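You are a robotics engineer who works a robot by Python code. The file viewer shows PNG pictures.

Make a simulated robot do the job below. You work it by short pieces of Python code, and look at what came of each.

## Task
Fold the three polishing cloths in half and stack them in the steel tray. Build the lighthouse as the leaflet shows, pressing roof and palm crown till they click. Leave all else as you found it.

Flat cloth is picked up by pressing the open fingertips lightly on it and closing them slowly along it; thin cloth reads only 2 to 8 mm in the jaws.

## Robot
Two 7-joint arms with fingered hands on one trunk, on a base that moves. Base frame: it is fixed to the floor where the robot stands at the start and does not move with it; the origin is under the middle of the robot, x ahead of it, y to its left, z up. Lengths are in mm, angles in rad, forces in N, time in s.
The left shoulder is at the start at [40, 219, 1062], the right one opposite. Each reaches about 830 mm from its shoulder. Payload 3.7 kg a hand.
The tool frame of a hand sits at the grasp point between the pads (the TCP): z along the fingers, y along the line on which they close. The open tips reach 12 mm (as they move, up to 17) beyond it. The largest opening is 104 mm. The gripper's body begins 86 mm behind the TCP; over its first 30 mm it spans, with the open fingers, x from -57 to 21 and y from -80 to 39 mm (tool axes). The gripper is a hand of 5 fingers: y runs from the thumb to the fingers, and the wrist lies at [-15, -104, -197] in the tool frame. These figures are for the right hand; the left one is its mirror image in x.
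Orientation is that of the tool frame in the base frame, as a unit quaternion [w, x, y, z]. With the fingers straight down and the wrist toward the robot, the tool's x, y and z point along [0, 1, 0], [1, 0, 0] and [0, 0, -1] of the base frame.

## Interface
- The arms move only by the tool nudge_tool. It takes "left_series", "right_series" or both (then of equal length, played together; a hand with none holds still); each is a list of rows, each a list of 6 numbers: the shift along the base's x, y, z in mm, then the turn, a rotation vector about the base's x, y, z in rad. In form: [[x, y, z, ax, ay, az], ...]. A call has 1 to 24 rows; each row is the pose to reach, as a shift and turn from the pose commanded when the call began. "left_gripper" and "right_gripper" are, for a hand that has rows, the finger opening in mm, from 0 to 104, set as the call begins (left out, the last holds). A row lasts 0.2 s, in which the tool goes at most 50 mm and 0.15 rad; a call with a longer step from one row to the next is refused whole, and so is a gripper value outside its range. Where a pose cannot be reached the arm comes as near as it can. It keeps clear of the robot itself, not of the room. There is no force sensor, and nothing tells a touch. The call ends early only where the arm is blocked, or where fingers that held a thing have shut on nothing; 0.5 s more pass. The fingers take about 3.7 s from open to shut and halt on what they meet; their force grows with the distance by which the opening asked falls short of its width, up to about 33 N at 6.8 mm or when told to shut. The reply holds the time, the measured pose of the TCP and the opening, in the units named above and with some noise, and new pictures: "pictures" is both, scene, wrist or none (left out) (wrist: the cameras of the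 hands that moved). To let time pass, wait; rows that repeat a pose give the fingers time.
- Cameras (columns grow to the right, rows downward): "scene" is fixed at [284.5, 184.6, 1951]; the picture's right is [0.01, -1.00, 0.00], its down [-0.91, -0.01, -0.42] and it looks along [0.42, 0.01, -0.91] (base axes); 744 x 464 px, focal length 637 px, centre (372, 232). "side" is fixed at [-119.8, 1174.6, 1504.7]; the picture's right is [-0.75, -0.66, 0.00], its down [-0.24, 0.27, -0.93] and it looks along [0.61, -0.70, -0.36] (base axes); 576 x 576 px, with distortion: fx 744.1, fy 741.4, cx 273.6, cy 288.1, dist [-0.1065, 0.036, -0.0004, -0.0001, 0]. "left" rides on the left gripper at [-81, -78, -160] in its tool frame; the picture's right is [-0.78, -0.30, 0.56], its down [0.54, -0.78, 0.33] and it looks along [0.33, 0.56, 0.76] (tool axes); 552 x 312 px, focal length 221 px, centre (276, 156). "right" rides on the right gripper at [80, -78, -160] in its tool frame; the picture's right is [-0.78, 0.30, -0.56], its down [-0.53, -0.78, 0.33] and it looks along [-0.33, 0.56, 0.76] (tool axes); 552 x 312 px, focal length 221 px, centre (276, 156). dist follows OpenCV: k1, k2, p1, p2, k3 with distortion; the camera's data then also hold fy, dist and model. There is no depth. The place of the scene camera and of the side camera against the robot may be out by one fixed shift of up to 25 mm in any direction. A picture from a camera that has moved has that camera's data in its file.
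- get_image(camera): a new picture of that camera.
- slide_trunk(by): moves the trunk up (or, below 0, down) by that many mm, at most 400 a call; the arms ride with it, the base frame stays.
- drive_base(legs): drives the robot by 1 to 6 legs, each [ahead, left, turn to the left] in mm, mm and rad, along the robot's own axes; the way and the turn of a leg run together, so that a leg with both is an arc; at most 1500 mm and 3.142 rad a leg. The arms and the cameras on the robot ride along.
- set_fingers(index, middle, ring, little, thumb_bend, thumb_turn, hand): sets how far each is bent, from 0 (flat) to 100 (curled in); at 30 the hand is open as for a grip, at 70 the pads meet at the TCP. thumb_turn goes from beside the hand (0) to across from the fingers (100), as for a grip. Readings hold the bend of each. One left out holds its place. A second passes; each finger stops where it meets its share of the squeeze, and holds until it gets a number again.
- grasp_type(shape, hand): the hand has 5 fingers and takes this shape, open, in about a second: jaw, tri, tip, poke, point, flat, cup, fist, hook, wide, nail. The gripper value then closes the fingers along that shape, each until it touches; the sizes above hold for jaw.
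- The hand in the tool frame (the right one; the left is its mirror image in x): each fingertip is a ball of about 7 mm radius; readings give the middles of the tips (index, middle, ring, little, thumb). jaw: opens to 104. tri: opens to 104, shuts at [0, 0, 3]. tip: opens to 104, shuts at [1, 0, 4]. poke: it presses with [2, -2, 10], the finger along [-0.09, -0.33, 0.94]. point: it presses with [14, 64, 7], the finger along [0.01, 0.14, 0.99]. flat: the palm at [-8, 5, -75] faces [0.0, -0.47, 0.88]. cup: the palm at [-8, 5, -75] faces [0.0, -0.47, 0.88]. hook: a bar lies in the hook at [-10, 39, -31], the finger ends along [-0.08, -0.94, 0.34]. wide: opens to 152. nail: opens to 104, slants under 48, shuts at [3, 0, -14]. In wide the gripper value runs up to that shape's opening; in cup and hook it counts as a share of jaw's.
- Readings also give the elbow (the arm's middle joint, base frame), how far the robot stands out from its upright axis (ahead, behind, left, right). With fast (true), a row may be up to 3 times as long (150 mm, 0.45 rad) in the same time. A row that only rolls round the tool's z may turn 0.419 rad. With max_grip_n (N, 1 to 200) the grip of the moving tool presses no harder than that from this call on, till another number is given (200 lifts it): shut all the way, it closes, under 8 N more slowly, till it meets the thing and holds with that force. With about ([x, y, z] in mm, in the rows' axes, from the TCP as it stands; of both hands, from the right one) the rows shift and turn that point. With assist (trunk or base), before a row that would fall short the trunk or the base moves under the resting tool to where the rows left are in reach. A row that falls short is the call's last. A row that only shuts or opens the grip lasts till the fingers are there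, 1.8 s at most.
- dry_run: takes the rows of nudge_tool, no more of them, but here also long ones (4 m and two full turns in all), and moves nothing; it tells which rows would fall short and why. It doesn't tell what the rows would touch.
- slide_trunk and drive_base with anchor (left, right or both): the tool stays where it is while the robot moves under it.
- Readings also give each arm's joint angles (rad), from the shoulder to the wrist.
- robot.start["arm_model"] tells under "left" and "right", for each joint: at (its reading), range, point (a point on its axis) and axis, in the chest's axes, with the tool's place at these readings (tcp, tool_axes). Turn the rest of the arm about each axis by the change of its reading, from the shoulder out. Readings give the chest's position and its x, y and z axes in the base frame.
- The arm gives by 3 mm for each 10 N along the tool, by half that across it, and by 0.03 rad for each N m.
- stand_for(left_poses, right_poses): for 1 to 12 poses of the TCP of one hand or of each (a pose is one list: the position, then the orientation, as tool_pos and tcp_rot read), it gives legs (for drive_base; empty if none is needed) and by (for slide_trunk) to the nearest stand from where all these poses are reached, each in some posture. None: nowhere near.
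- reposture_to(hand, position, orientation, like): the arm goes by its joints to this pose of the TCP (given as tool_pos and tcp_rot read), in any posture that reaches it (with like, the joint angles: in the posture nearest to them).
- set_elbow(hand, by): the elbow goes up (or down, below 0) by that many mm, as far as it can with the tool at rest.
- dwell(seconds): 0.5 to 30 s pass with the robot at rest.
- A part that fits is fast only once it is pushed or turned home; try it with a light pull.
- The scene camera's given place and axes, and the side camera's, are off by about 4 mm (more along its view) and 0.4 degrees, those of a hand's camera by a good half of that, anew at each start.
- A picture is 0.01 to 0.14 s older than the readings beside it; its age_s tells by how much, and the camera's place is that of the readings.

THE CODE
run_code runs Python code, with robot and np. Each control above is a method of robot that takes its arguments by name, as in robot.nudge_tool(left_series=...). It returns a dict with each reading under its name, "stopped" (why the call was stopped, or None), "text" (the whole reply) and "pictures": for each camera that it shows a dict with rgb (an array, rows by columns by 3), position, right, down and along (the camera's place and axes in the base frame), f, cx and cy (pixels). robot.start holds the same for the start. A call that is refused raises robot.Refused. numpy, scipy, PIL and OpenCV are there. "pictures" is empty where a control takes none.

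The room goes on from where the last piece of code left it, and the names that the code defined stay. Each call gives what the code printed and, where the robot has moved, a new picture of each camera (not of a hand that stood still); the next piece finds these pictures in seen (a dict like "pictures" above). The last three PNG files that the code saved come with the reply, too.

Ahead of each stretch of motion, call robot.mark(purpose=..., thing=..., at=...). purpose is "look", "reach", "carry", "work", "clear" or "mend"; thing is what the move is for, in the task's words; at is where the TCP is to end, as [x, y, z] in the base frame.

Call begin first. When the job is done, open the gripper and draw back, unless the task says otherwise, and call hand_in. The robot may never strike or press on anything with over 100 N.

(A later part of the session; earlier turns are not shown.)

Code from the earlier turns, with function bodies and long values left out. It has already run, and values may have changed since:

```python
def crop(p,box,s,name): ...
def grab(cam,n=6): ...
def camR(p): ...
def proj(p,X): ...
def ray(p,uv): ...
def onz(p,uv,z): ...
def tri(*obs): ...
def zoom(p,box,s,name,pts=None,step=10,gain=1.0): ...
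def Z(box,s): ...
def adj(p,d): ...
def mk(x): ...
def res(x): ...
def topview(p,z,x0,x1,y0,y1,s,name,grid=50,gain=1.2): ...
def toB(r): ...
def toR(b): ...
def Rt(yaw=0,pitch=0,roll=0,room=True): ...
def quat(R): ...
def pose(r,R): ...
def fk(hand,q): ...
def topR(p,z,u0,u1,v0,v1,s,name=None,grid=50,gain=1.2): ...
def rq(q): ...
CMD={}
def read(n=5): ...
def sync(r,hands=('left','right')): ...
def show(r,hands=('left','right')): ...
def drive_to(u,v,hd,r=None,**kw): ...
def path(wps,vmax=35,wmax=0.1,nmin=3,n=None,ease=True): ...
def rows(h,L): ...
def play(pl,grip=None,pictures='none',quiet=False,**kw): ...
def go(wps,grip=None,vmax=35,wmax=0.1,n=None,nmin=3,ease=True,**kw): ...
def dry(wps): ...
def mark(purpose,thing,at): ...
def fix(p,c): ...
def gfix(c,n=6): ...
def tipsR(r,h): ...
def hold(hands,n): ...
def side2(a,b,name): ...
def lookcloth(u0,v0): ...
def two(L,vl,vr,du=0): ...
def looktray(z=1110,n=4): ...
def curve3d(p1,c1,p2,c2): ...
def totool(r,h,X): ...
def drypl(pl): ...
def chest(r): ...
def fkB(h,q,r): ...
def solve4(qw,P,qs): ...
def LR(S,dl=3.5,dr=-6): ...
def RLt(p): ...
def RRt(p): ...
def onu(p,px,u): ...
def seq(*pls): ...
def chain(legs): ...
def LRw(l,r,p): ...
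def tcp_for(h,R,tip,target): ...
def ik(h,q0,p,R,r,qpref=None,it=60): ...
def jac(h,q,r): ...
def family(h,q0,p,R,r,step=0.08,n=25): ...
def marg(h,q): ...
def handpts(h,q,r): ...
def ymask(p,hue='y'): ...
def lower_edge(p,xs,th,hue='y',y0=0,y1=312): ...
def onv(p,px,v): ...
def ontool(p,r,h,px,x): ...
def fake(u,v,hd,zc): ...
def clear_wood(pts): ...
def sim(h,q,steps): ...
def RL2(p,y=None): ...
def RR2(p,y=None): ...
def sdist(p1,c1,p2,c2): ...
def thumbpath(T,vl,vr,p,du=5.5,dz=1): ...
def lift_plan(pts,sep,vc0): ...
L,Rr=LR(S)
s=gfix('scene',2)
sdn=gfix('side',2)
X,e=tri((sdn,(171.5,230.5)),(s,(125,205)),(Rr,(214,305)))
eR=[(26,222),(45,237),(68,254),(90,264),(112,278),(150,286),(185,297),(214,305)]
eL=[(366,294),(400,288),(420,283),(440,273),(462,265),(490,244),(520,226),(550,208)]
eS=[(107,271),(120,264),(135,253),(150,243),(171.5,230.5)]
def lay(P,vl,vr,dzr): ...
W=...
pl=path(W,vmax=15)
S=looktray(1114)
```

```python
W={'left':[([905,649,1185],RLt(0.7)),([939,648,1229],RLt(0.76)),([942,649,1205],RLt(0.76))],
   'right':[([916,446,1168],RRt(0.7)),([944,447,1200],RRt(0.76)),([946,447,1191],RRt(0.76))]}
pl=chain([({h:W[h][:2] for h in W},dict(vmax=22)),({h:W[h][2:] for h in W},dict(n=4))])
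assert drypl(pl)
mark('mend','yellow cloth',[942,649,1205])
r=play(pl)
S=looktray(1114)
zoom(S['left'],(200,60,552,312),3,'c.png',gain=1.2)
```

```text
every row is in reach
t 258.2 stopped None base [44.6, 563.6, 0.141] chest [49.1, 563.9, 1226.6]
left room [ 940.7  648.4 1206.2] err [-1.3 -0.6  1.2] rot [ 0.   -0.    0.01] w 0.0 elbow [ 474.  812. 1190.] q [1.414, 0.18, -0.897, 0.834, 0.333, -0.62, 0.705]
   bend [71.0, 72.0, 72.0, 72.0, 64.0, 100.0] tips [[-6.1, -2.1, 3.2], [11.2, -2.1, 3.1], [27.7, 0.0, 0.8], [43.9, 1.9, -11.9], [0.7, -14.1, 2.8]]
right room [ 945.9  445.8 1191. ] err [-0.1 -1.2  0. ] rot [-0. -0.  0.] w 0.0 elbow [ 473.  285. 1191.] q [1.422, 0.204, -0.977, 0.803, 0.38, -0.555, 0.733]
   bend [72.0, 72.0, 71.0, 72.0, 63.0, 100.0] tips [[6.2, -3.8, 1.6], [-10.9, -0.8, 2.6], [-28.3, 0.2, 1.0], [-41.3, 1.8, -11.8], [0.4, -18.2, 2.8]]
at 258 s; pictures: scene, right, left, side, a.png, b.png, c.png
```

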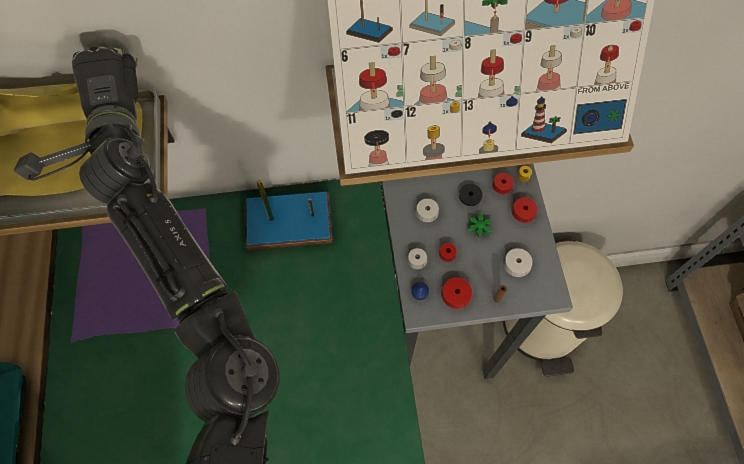

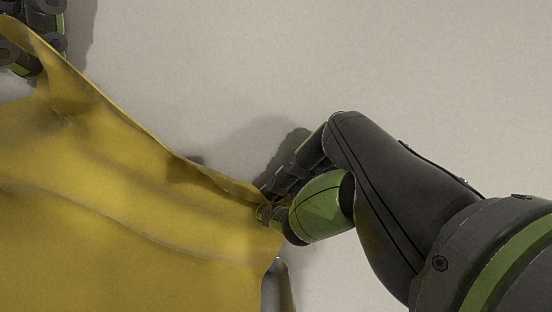

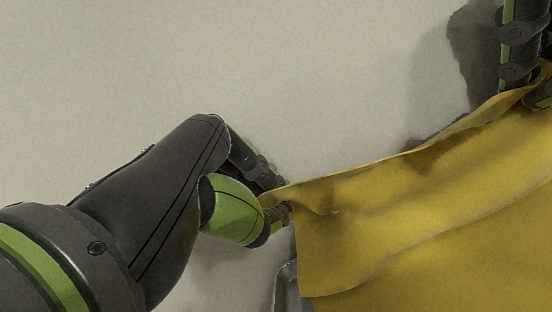

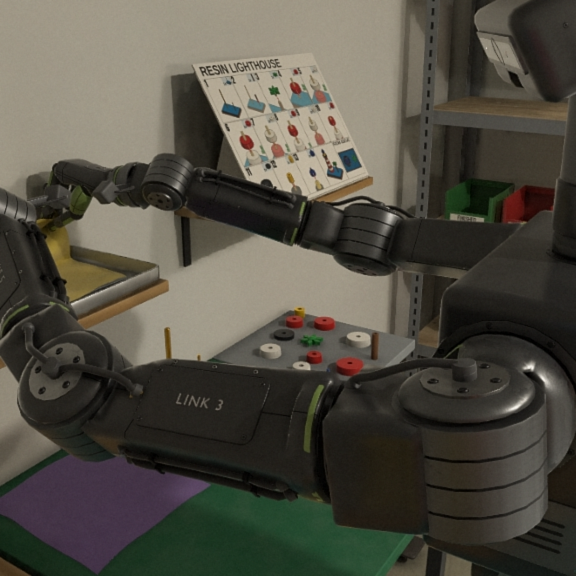

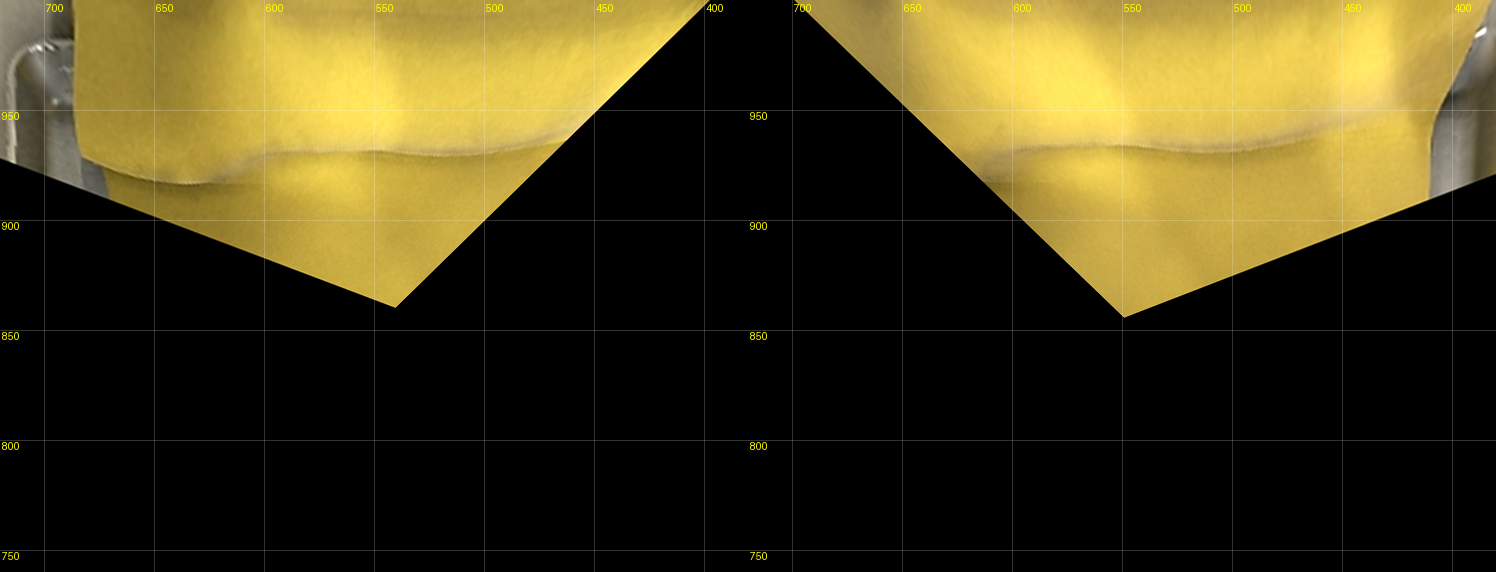

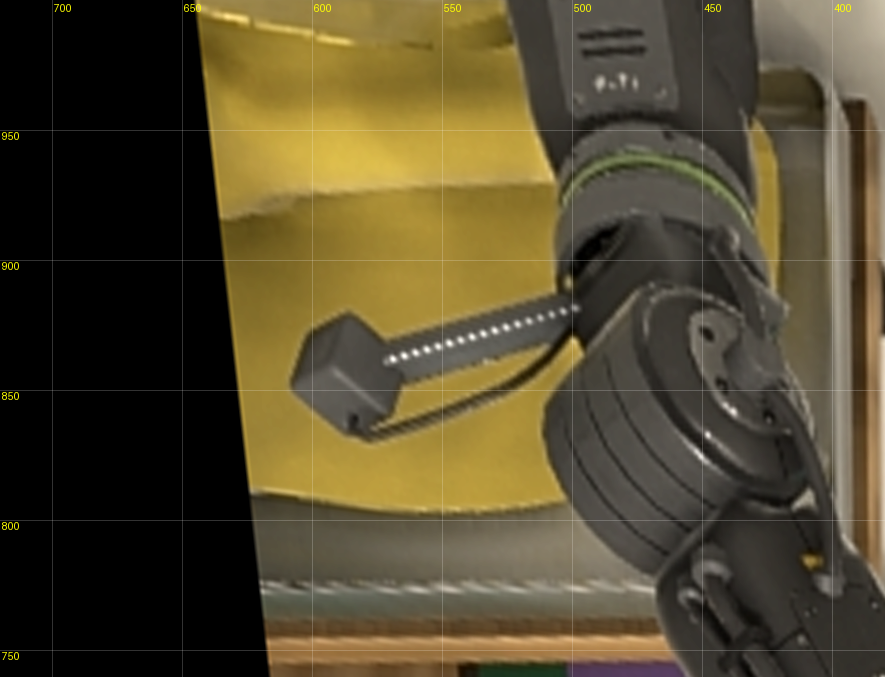

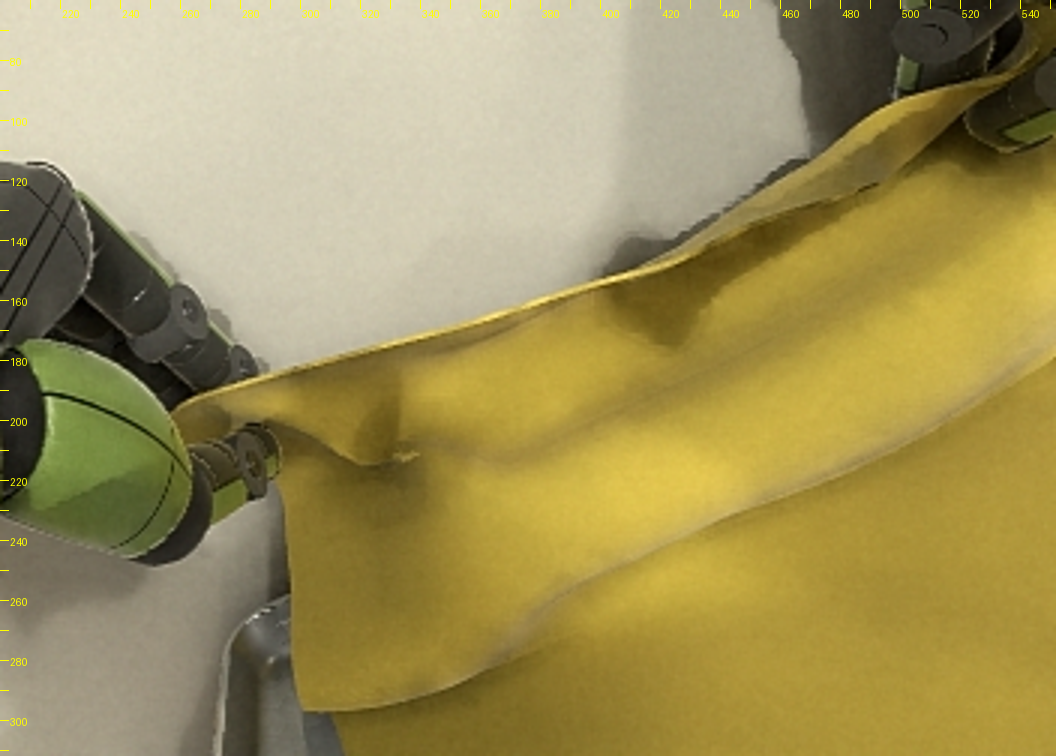

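```python
L,Rr=LR(S)
for v in (668,674,680): print(v,[onv(L,q,v).round(0)[[0,2]].tolist() for q in [(294,225),(296,255),(298,280),(300.5,296.5),(311,298),(315,311)]])
zoom(S['right'],(0,0,200,260),4,'a.png',gain=1.3)
sdn=gfix('side',4); zoom(sdn,(20,170,170,320),6.5,'b.png',gain=1.7)
for v in (415,422): print(v,[onv(Rr,q,v).round(0)[[0,2]].tolist() for q in [(284,232),(277,250),(268,265),(262,282),(261,300)]])
```

```text
668 [[990.0, 1150.0], [945.0, 1147.0], [918.0, 1145.0], [905.0, 1141.0], [917.0, 1124.0], [910.0, 1119.0]]
674 [[1007.0, 1140.0], [959.0, 1137.0], [930.0, 1134.0], [916.0, 1131.0], [929.0, 1112.0], [921.0, 1106.0]]
680 [[1025.0, 1131.0], [973.0, 1127.0], [942.0, 1124.0], [927.0, 1120.0], [941.0, 1100.0], [932.0, 1094.0]]
415 [[947.0, 1163.0], [936.0, 1150.0], [933.0, 1134.0], [923.0, 1124.0], [906.0, 1122.0]]
422 [[932.0, 1171.0], [922.0, 1159.0], [919.0, 1144.0], [910.0, 1135.0], [895.0, 1133.0]]
at 258 s; pictures: a.png, b.png
```

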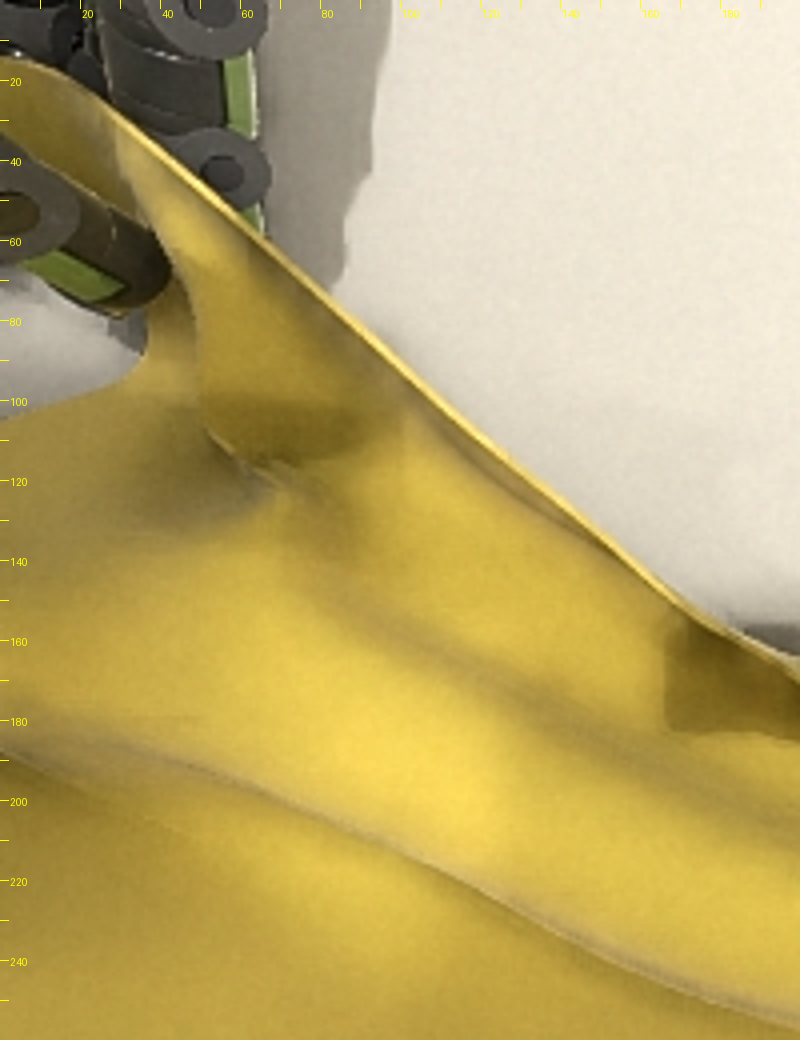

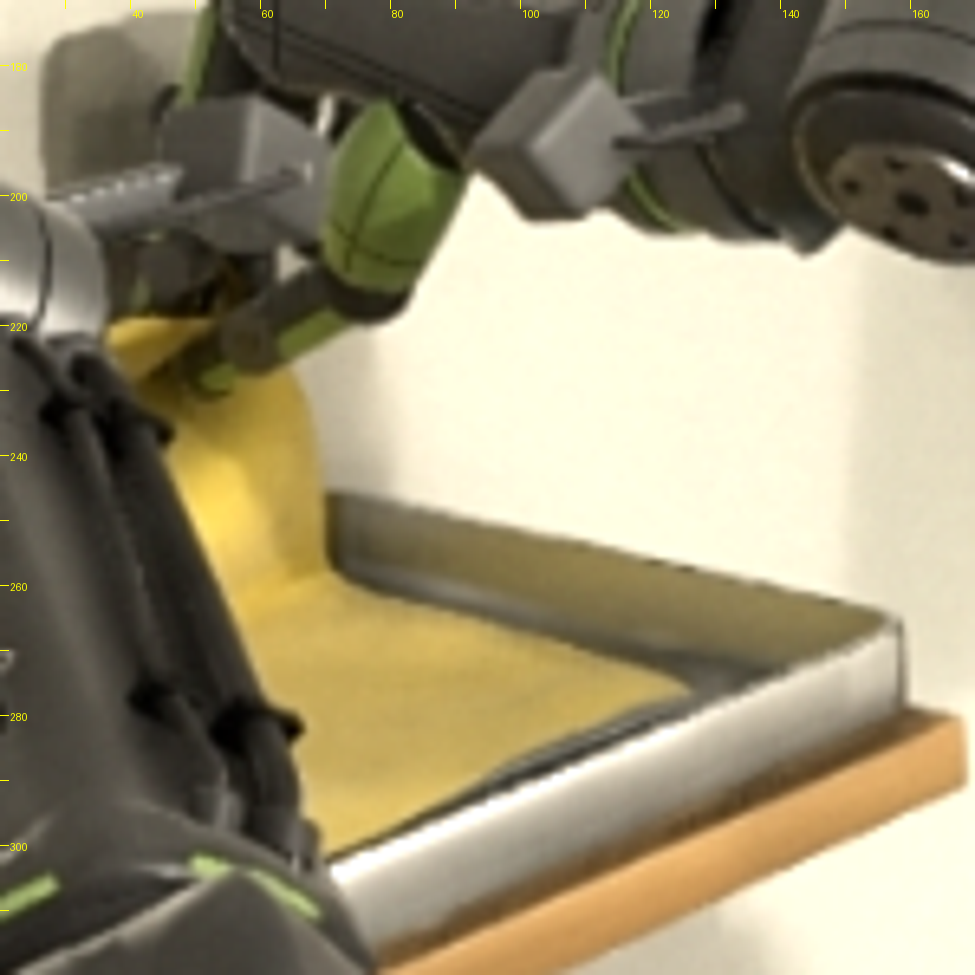

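```python
pl=chain([({'left':[([942,652,1247],RLt(0.76))],'right':[([941,445,1224],RRt(0.76))]},dict(n=4)),
          ({'left':[([943,652,1208],RLt(0.76))],'right':[([946,444.5,1194],RRt(0.76))]},dict(n=6))])
assert drypl(pl)
mark('mend','yellow cloth',[943,652,1208])
r=play(pl)
S=looktray(1114)
zoom(S['left'],(200,60,552,312),3,'c.png',gain=1.2)
```

```text
every row is in reach
t 260.9 stopped None base [44.6, 563.6, 0.141] chest [49.0, 564.0, 1227.1]
left room [ 942.5  651.1 1208.8] err [-0.5 -0.9  0.8] rot [ 0. -0.  0.] w 0.0 elbow [ 474.  813. 1195.] q [1.431, 0.187, -0.925, 0.82, 0.358, -0.609, 0.71]
   bend [71.0, 72.0, 72.0, 72.0, 64.0, 100.0] tips [[-6.1, -2.1, 3.2], [11.2, -2.1, 3.1], [27.7, 0.0, 0.8], [43.9, 1.9, -11.9], [0.7, -14.1, 2.8]]
right room [ 945.5  444.2 1194.4] err [-0.5 -0.3  0.4] rot [-0. -0.  0.] w 0.0 elbow [ 472.  284. 1192.] q [1.421, 0.208, -0.963, 0.808, 0.387, -0.56, 0.717]
   bend [72.0, 72.0, 71.0, 72.0, 63.0, 100.0] tips [[6.2, -3.8, 1.6], [-10.9, -0.8, 2.6], [-28.3, 0.2, 1.0], [-41.3, 1.8, -11.8], [0.4, -18.2, 2.8]]
at 261 s; pictures: scene, right, left, side, a.png, b.png, c.png
```

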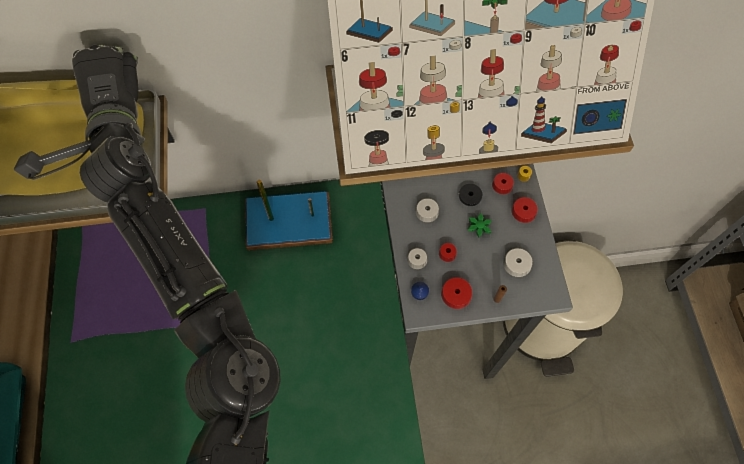

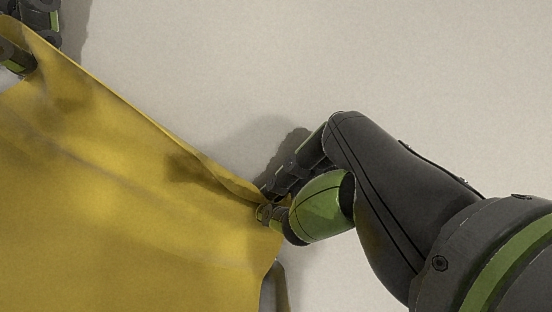

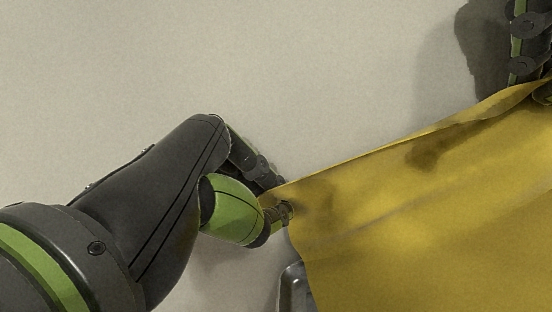

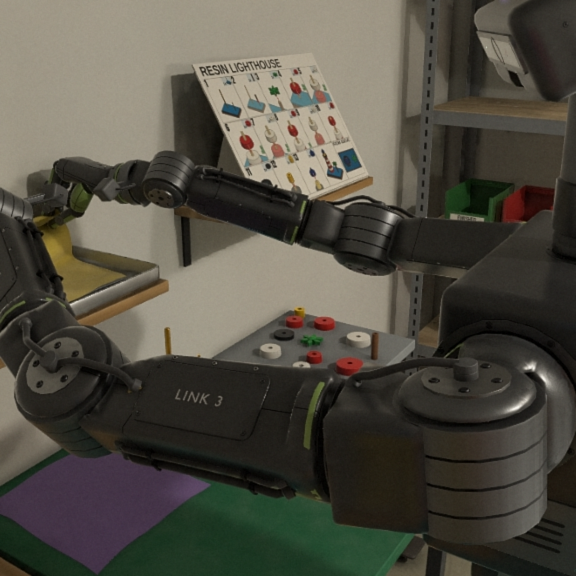

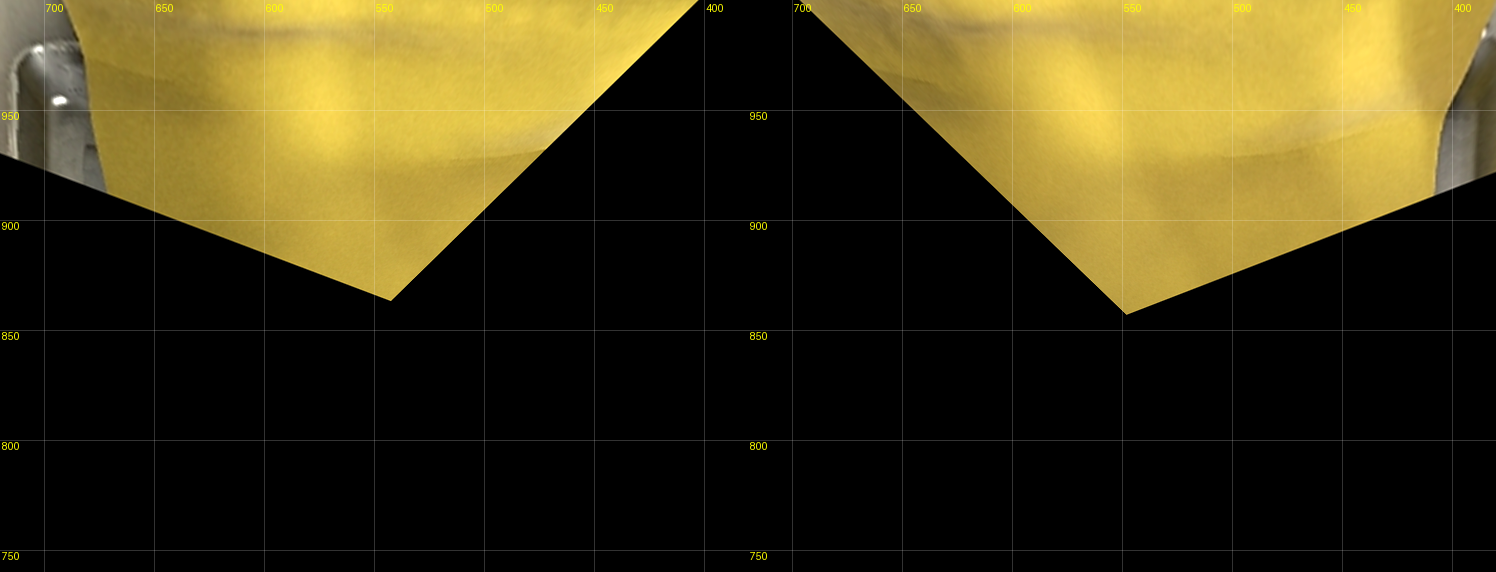

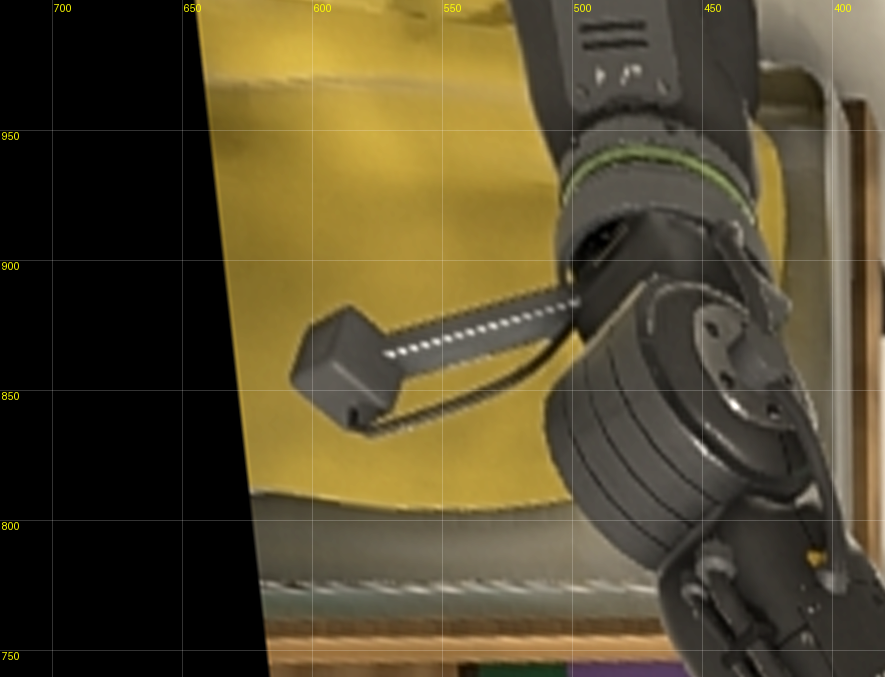

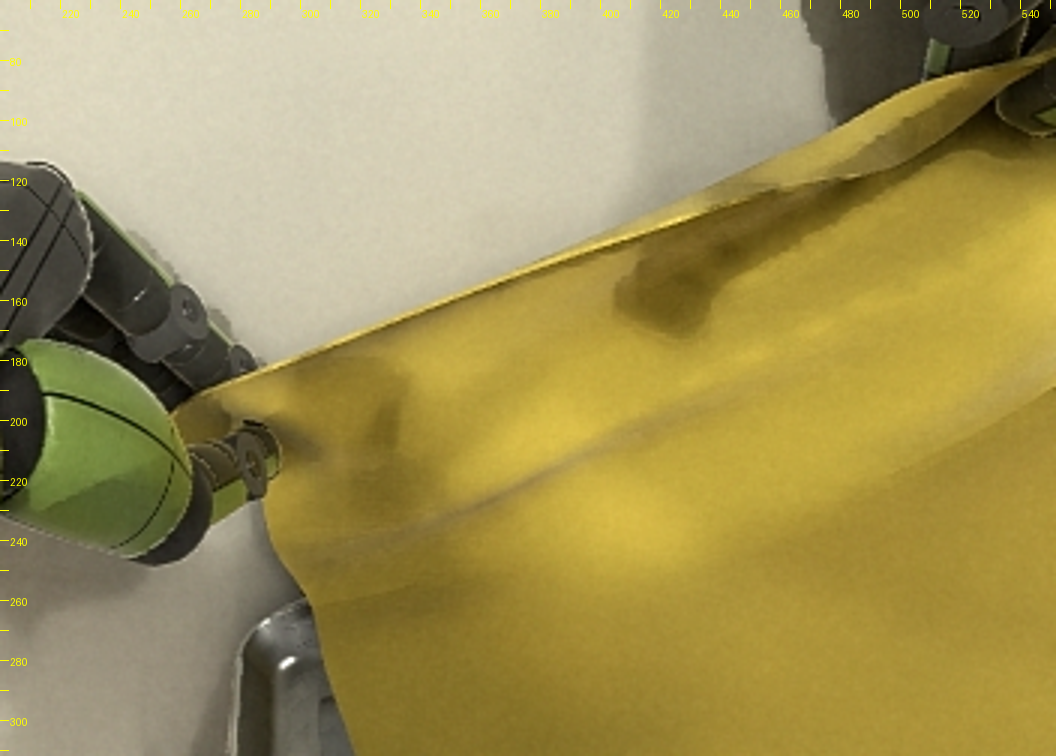

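```python
W={'left':[([901,652,1169],RLt(0.7)),([866,651,1139],RLt(0.62))],
   'right':[([912,445,1163],RRt(0.7)),([882,444.5,1139],RRt(0.62))]}
pl=path(W,vmax=16)
assert drypl(pl)
mark('work','yellow cloth',[866,651,1139])
r=play(pl)
S=looktray(1114)
zoom(S['left'],(150,30,552,312),3,'c.png',gain=1.2)
```

```text
every row is in reach
t 263.3 stopped None base [44.6, 563.6, 0.141] chest [48.7, 563.9, 1226.9]
left room [ 864.4  649.8 1139.8] err [-1.6 -1.2  0.8] rot [ 0.    0.   -0.01] w 0.0 elbow [ 449.  868. 1138.] q [1.23, 0.363, -0.916, 1.304, 0.346, -0.902, 0.798]
   bend [71.0, 72.0, 72.0, 72.0, 64.0, 100.0] tips [[-6.1, -2.1, 3.2], [11.2, -2.1, 3.1], [27.7, 0.0, 0.8], [43.9, 1.9, -11.9], [0.7, -14.1, 2.8]]
right room [ 880.5  444.  1139.4] err [-1.5 -0.5  0.4] rot [0.01 0.   0.  ] w 0.0 elbow [ 453.  232. 1154.] q [1.29, 0.375, -0.995, 1.215, 0.405, -0.824, 0.819]
   bend [72.0, 72.0, 71.0, 72.0, 63.0, 100.0] tips [[6.2, -3.8, 1.6], [-10.9, -0.8, 2.6], [-28.3, 0.2, 1.0], [-41.3, 1.8, -11.8], [0.4, -18.2, 2.8]]
at 263 s; pictures: scene, right, left, side, a.png, b.png, c.png
```

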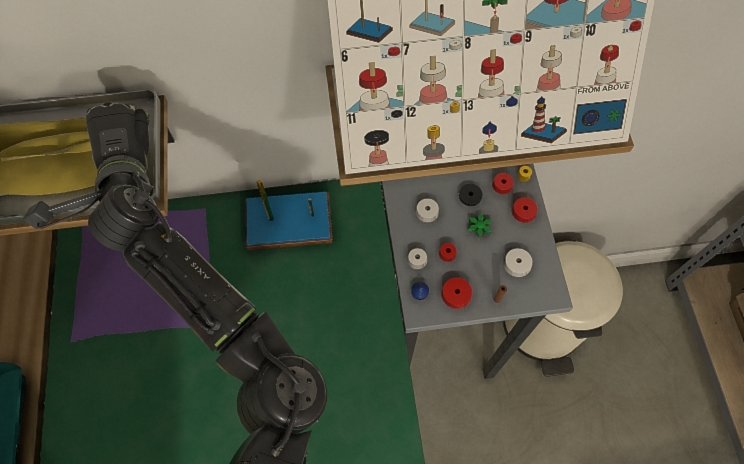

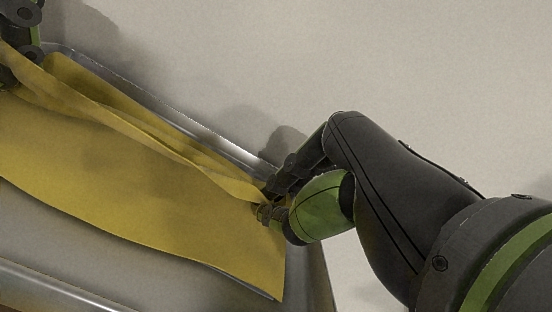

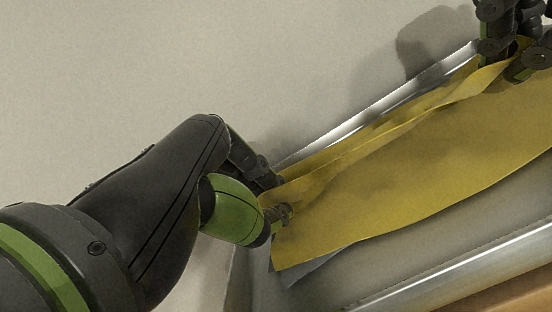

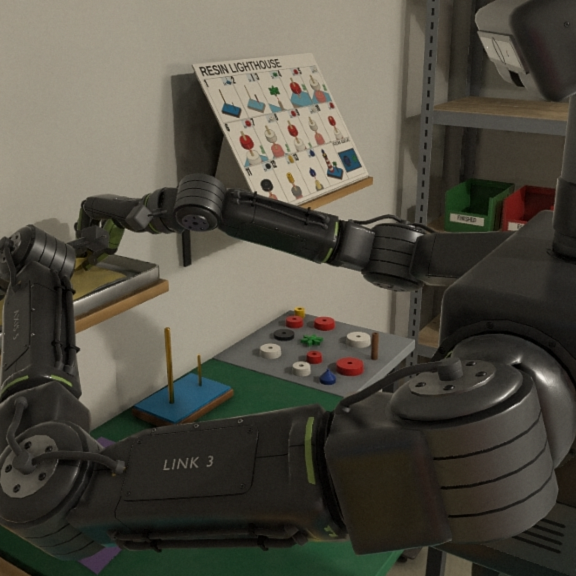

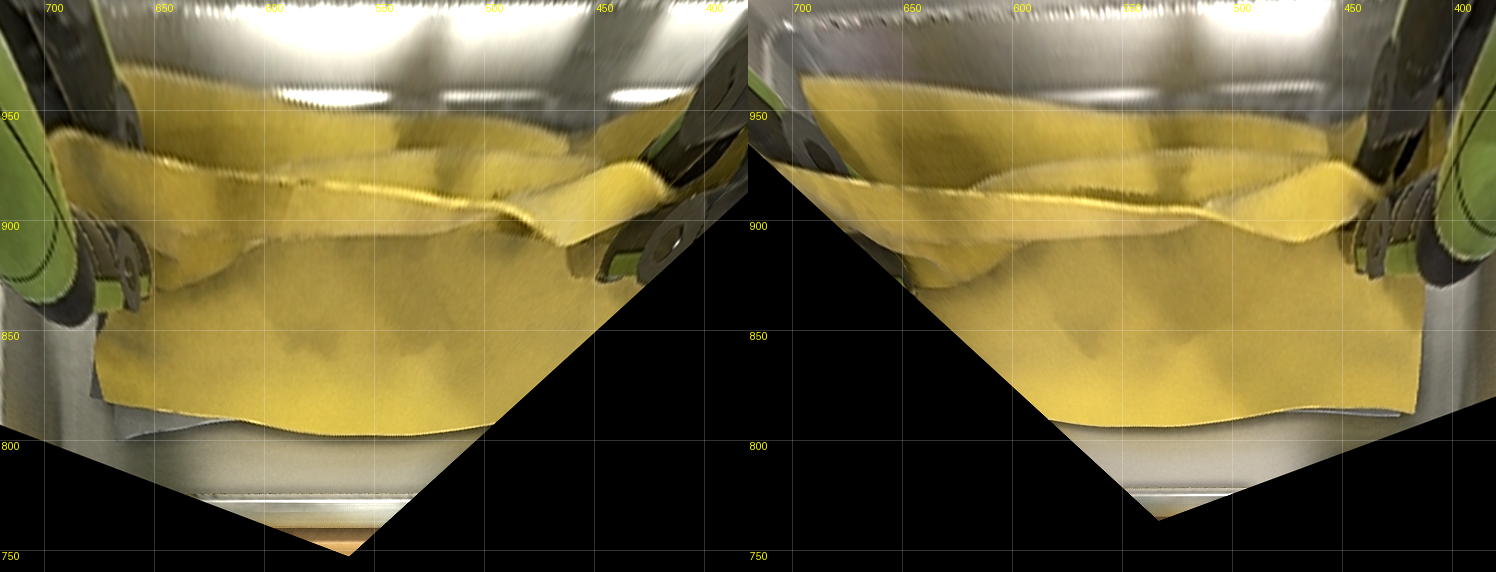

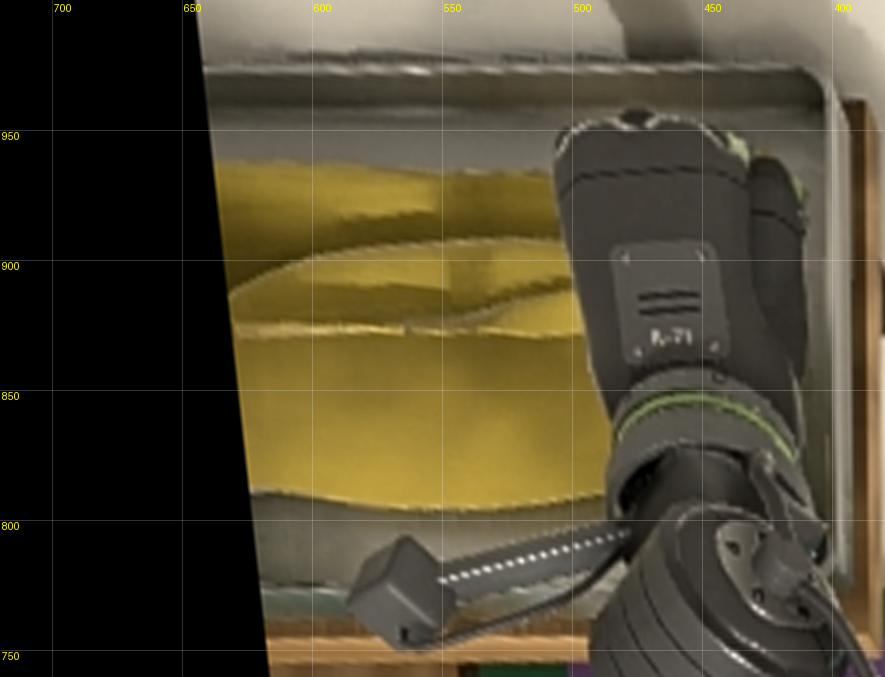

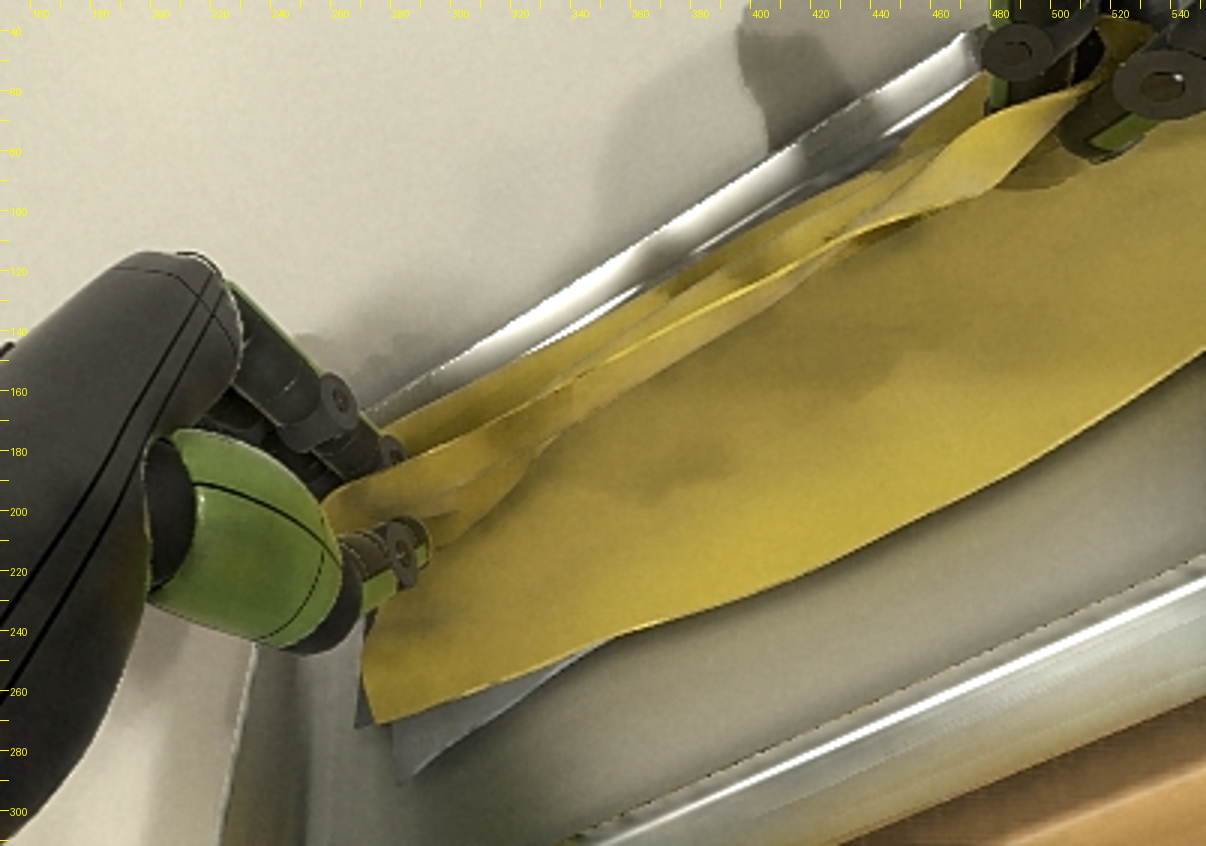

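```python
pl1=path({'left':[([844,651,1138],RLt(0.62))],'right':[([868,444.5,1138.5],RRt(0.62))]},n=4)
assert drypl(pl1)
r=play(pl1,quiet=True)
W={'left':[([823,652,1140],RLt(0.54)),([809,653,1151],RLt(0.48)),([800,653,1195],RLt(0.33))],
   'right':[([838,444,1140],RRt(0.54)),([817,443,1151],RRt(0.48)),([806,443,1195],RRt(0.33))]}
pl=path(W,vmax=14); pl={h:[CMD[h]]*3+pl[h] for h in pl}
assert drypl(pl)
mark('clear','yellow cloth',[800,653,1195])
r=play(pl,grip=20)
S=looktray(1115)
zoom(S['left'],(150,30,552,312),3,'c.png',gain=1.2)
```

```text
every row is in reach
every row is in reach
t 268.7 stopped None base [44.6, 563.6, 0.141] chest [48.4, 564.1, 1225.9]
left room [ 799.7  652.2 1196.2] err [-0.3 -0.8  1.2] rot [ 0. -0.  0.] w 20.8 elbow [ 459.  873. 1193.] q [1.415, 0.377, -0.874, 1.384, 0.686, -1.339, 0.674]
   bend [62.0, 62.0, 62.0, 63.0, 62.0, 100.0] tips [[-5.8, 16.0, 3.5], [11.0, 16.5, 4.6], [27.4, 17.4, -0.3], [42.7, 19.0, -12.3], [-0.2, -18.1, 3.1]]
right room [ 804.1  442.8 1196.1] err [-1.9 -0.2  1.1] rot [-0.  0. -0.] w 19.9 elbow [ 456.  218. 1207.] q [1.468, 0.419, -0.963, 1.358, 0.763, -1.285, 0.693]
   bend [63.0, 62.0, 62.0, 63.0, 63.0, 100.0] tips [[5.4, 16.5, 4.3], [-10.3, 16.5, 4.6], [-27.8, 17.4, -0.3], [-41.7, 19.6, -11.4], [-0.7, -17.4, 2.4]]
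at 269 s; pictures: scene, right, left, side, a.png, b.png, c.png
```

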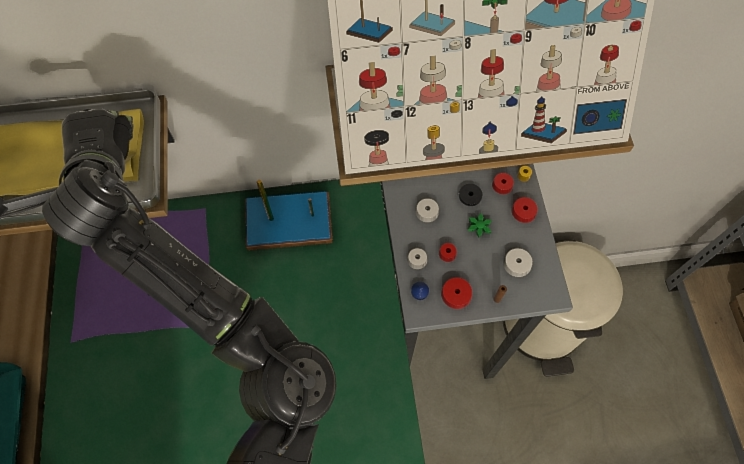

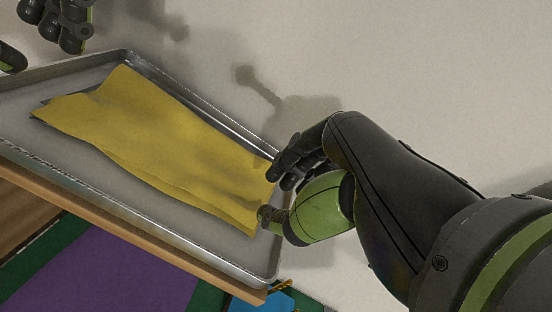

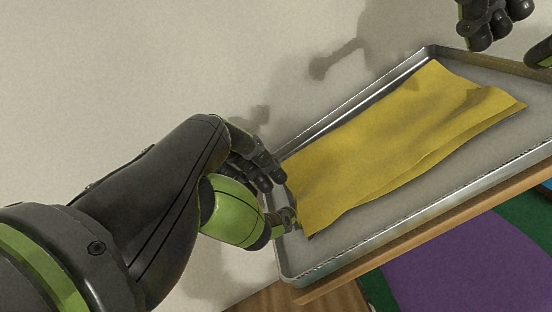

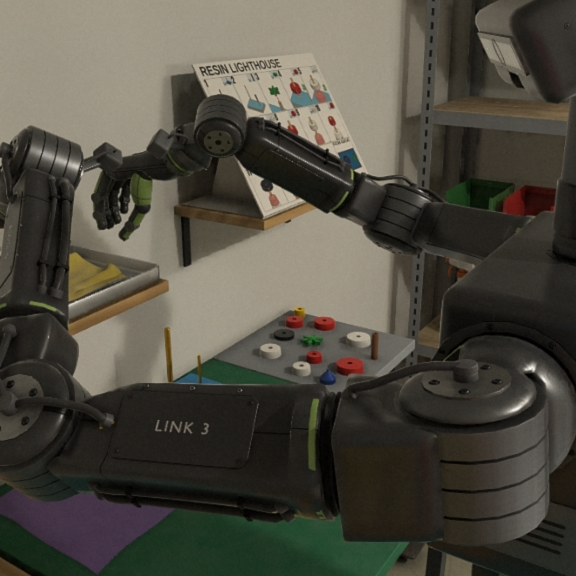

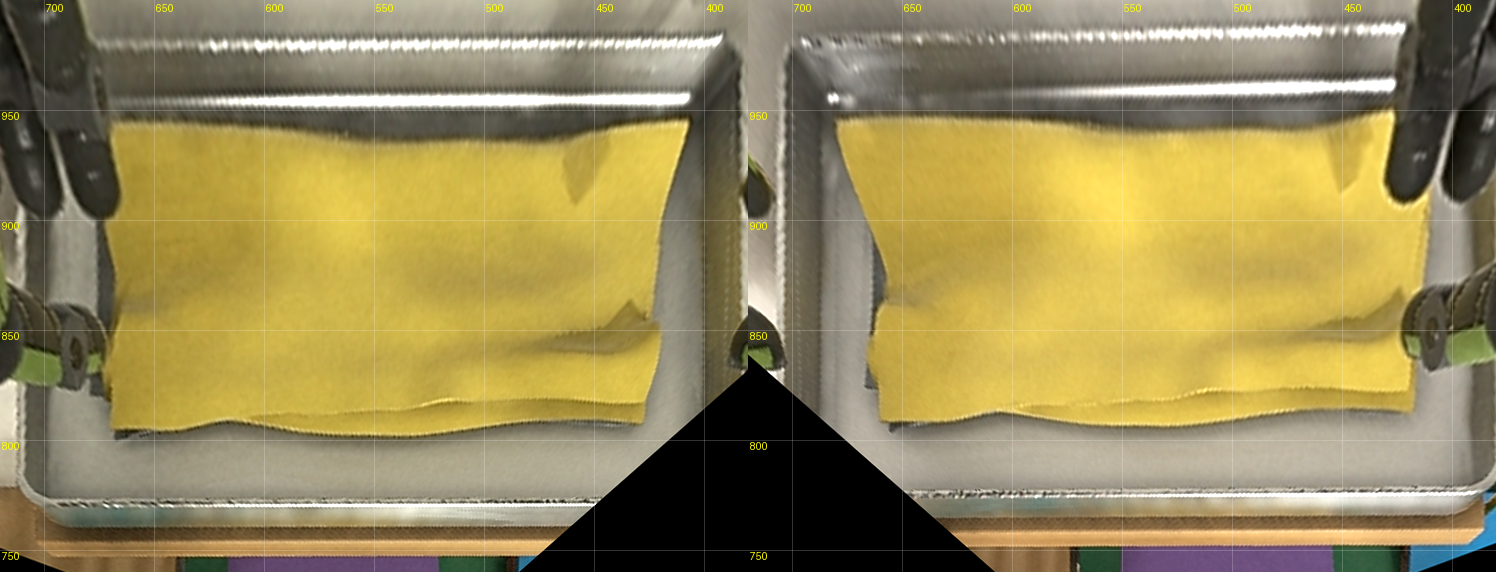

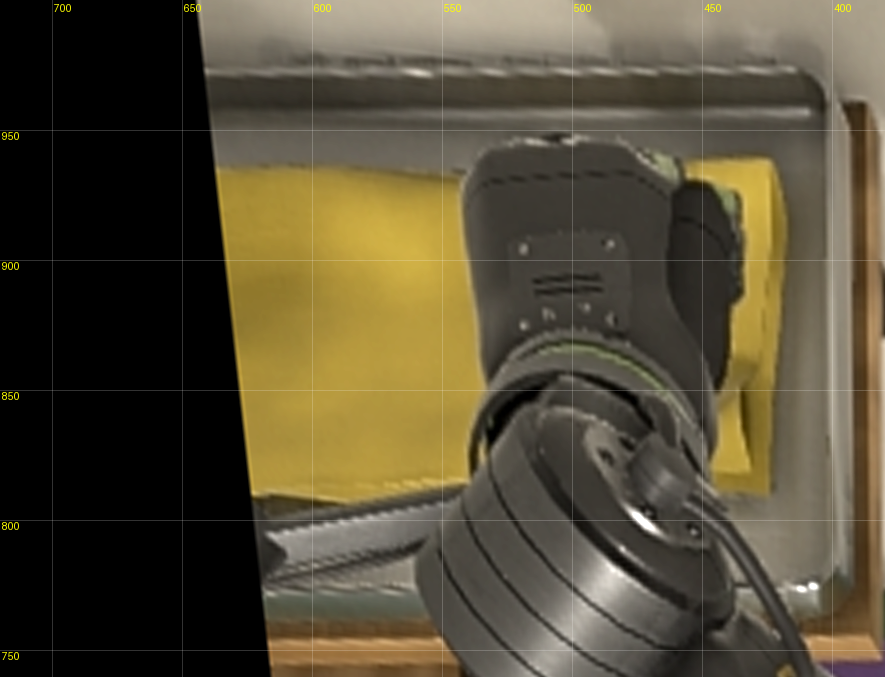

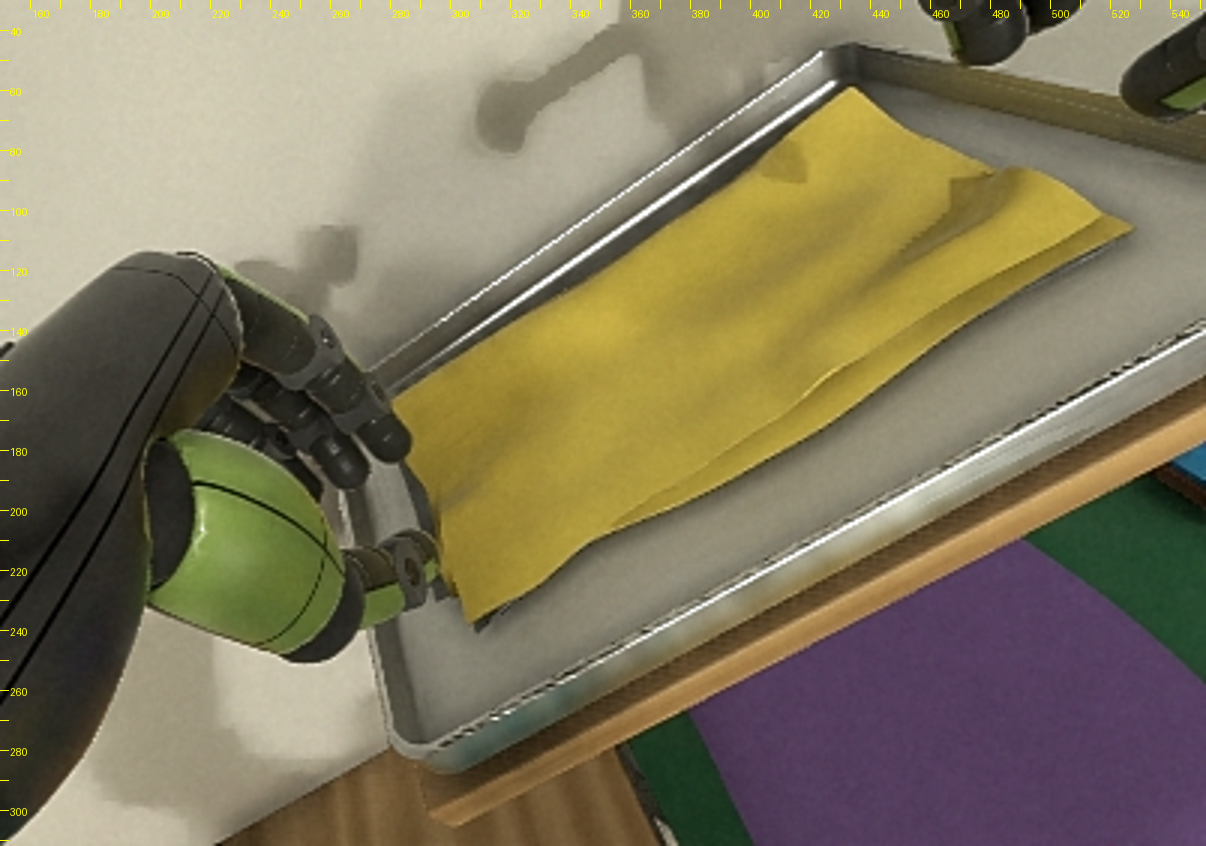

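```python
mark('reach','purple cloth',[732,628,796])
r=robot.drive_base(legs=[drive_to(60,420,0)]); show(r); sync(r)
s=gfix('scene',4); topR(s,779.5,640,970,360,690,2.4,'a.png',gain=1.7)
def RL3(p): return Rt(0.0,p,-0.08)
def RR3(p): return Rt(0.12,p,0.08)
def W3(P,sep=204): return {'left':[([u-3,vc+sep/2,z],RL3(p)) for u,vc,z,p in P],'right':[([u+3,vc-sep/2,z],RR3(p)) for u,vc,z,p in P]}
dry(W3([(690,450,1120,0.38),(700,510,900,0.45),(735,528,796,0.45),(440,412,796,0.45),(382,412,796,0.45),(335,412,812,0.8),(335,412,770,1.3),(368,412,775,1.3),(350,412,788,1.3),(450,412,900,0.8),(560,415,1030,0.5),(620,417,1200,0.45),(665,417,1400,0.45)]))
q=np.array(r['left_joint angles'])
q=sim('left',q,[(r,P,R) for P,R in W3([(690,450,1120,0.38),(700,480,1000,0.4),(700,510,900,0.45),(735,528,796,0.45),(600,470,796,0.45),(440,412,796,0.45),(382,412,796,0.45),(335,412,812,0.8),(335,412,770,1.3)])['left']])
hp,pts=handpts('left',q,r); print(q,pts[3].round(0),pts[5].round(0),clear_wood(pts))
```

```text
t 270.6 stopped None base [4.6, 423.5, 0.133] chest [4.2, 425.1, 1225.8]
left room [ 736.9  517.6 1196.3] err [ -63.1 -135.4    1.3] rot [ 0.    0.   -0.01] w 20.8 elbow [ 399.  742. 1193.] q [1.415, 0.377, -0.874, 1.382, 0.695, -1.339, 0.665]
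   bend [62.0, 62.0, 62.0, 63.0, 62.0, 100.0] tips [[-5.8, 16.0, 3.5], [11.0, 16.5, 4.6], [27.4, 17.4, -0.3], [42.7, 19.0, -12.3], [-0.2, -18.1, 3.1]]
right room [ 741.9  307.8 1195.5] err [ -64.1 -135.2    0.5] rot [ 0.    0.   -0.01] w 19.9 elbow [ 393.   87. 1207.] q [1.466, 0.419, -0.963, 1.354, 0.761, -1.281, 0.691]
   bend [63.0, 62.0, 62.0, 63.0, 63.0, 100.0] tips [[5.4, 16.5, 4.3], [-10.3, 16.5, 4.6], [-27.8, 17.4, -0.3], [-41.7, 19.6, -11.4], [-0.7, -17.4, 2.4]]
every row is in reach
left fingertips at the last pose, as now bent (base frame): [[602.0, 603.0, 1404.0], [599.0, 619.0, 1402.0], [595.0, 636.0, 1405.0], [590.0, 652.0, 1415.0], [570.0, 603.0, 1389.0]]
right fingertips at the last pose, as now bent (base frame): [[634.0, 415.0, 1404.0], [638.0, 398.0, 1403.0], [641.0, 381.0, 1405.0], [641.0, 366.0, 1416.0], [604.0, 402.0, 1389.0]]
[-0.19  0.34 -1.19  1.25 -2.1  -1.61  2.4 ] [ 51. 727. 925.] [114. 525. 721.] 73.53090491762684
at 271 s; pictures: scene, right, left, side, a.png
```

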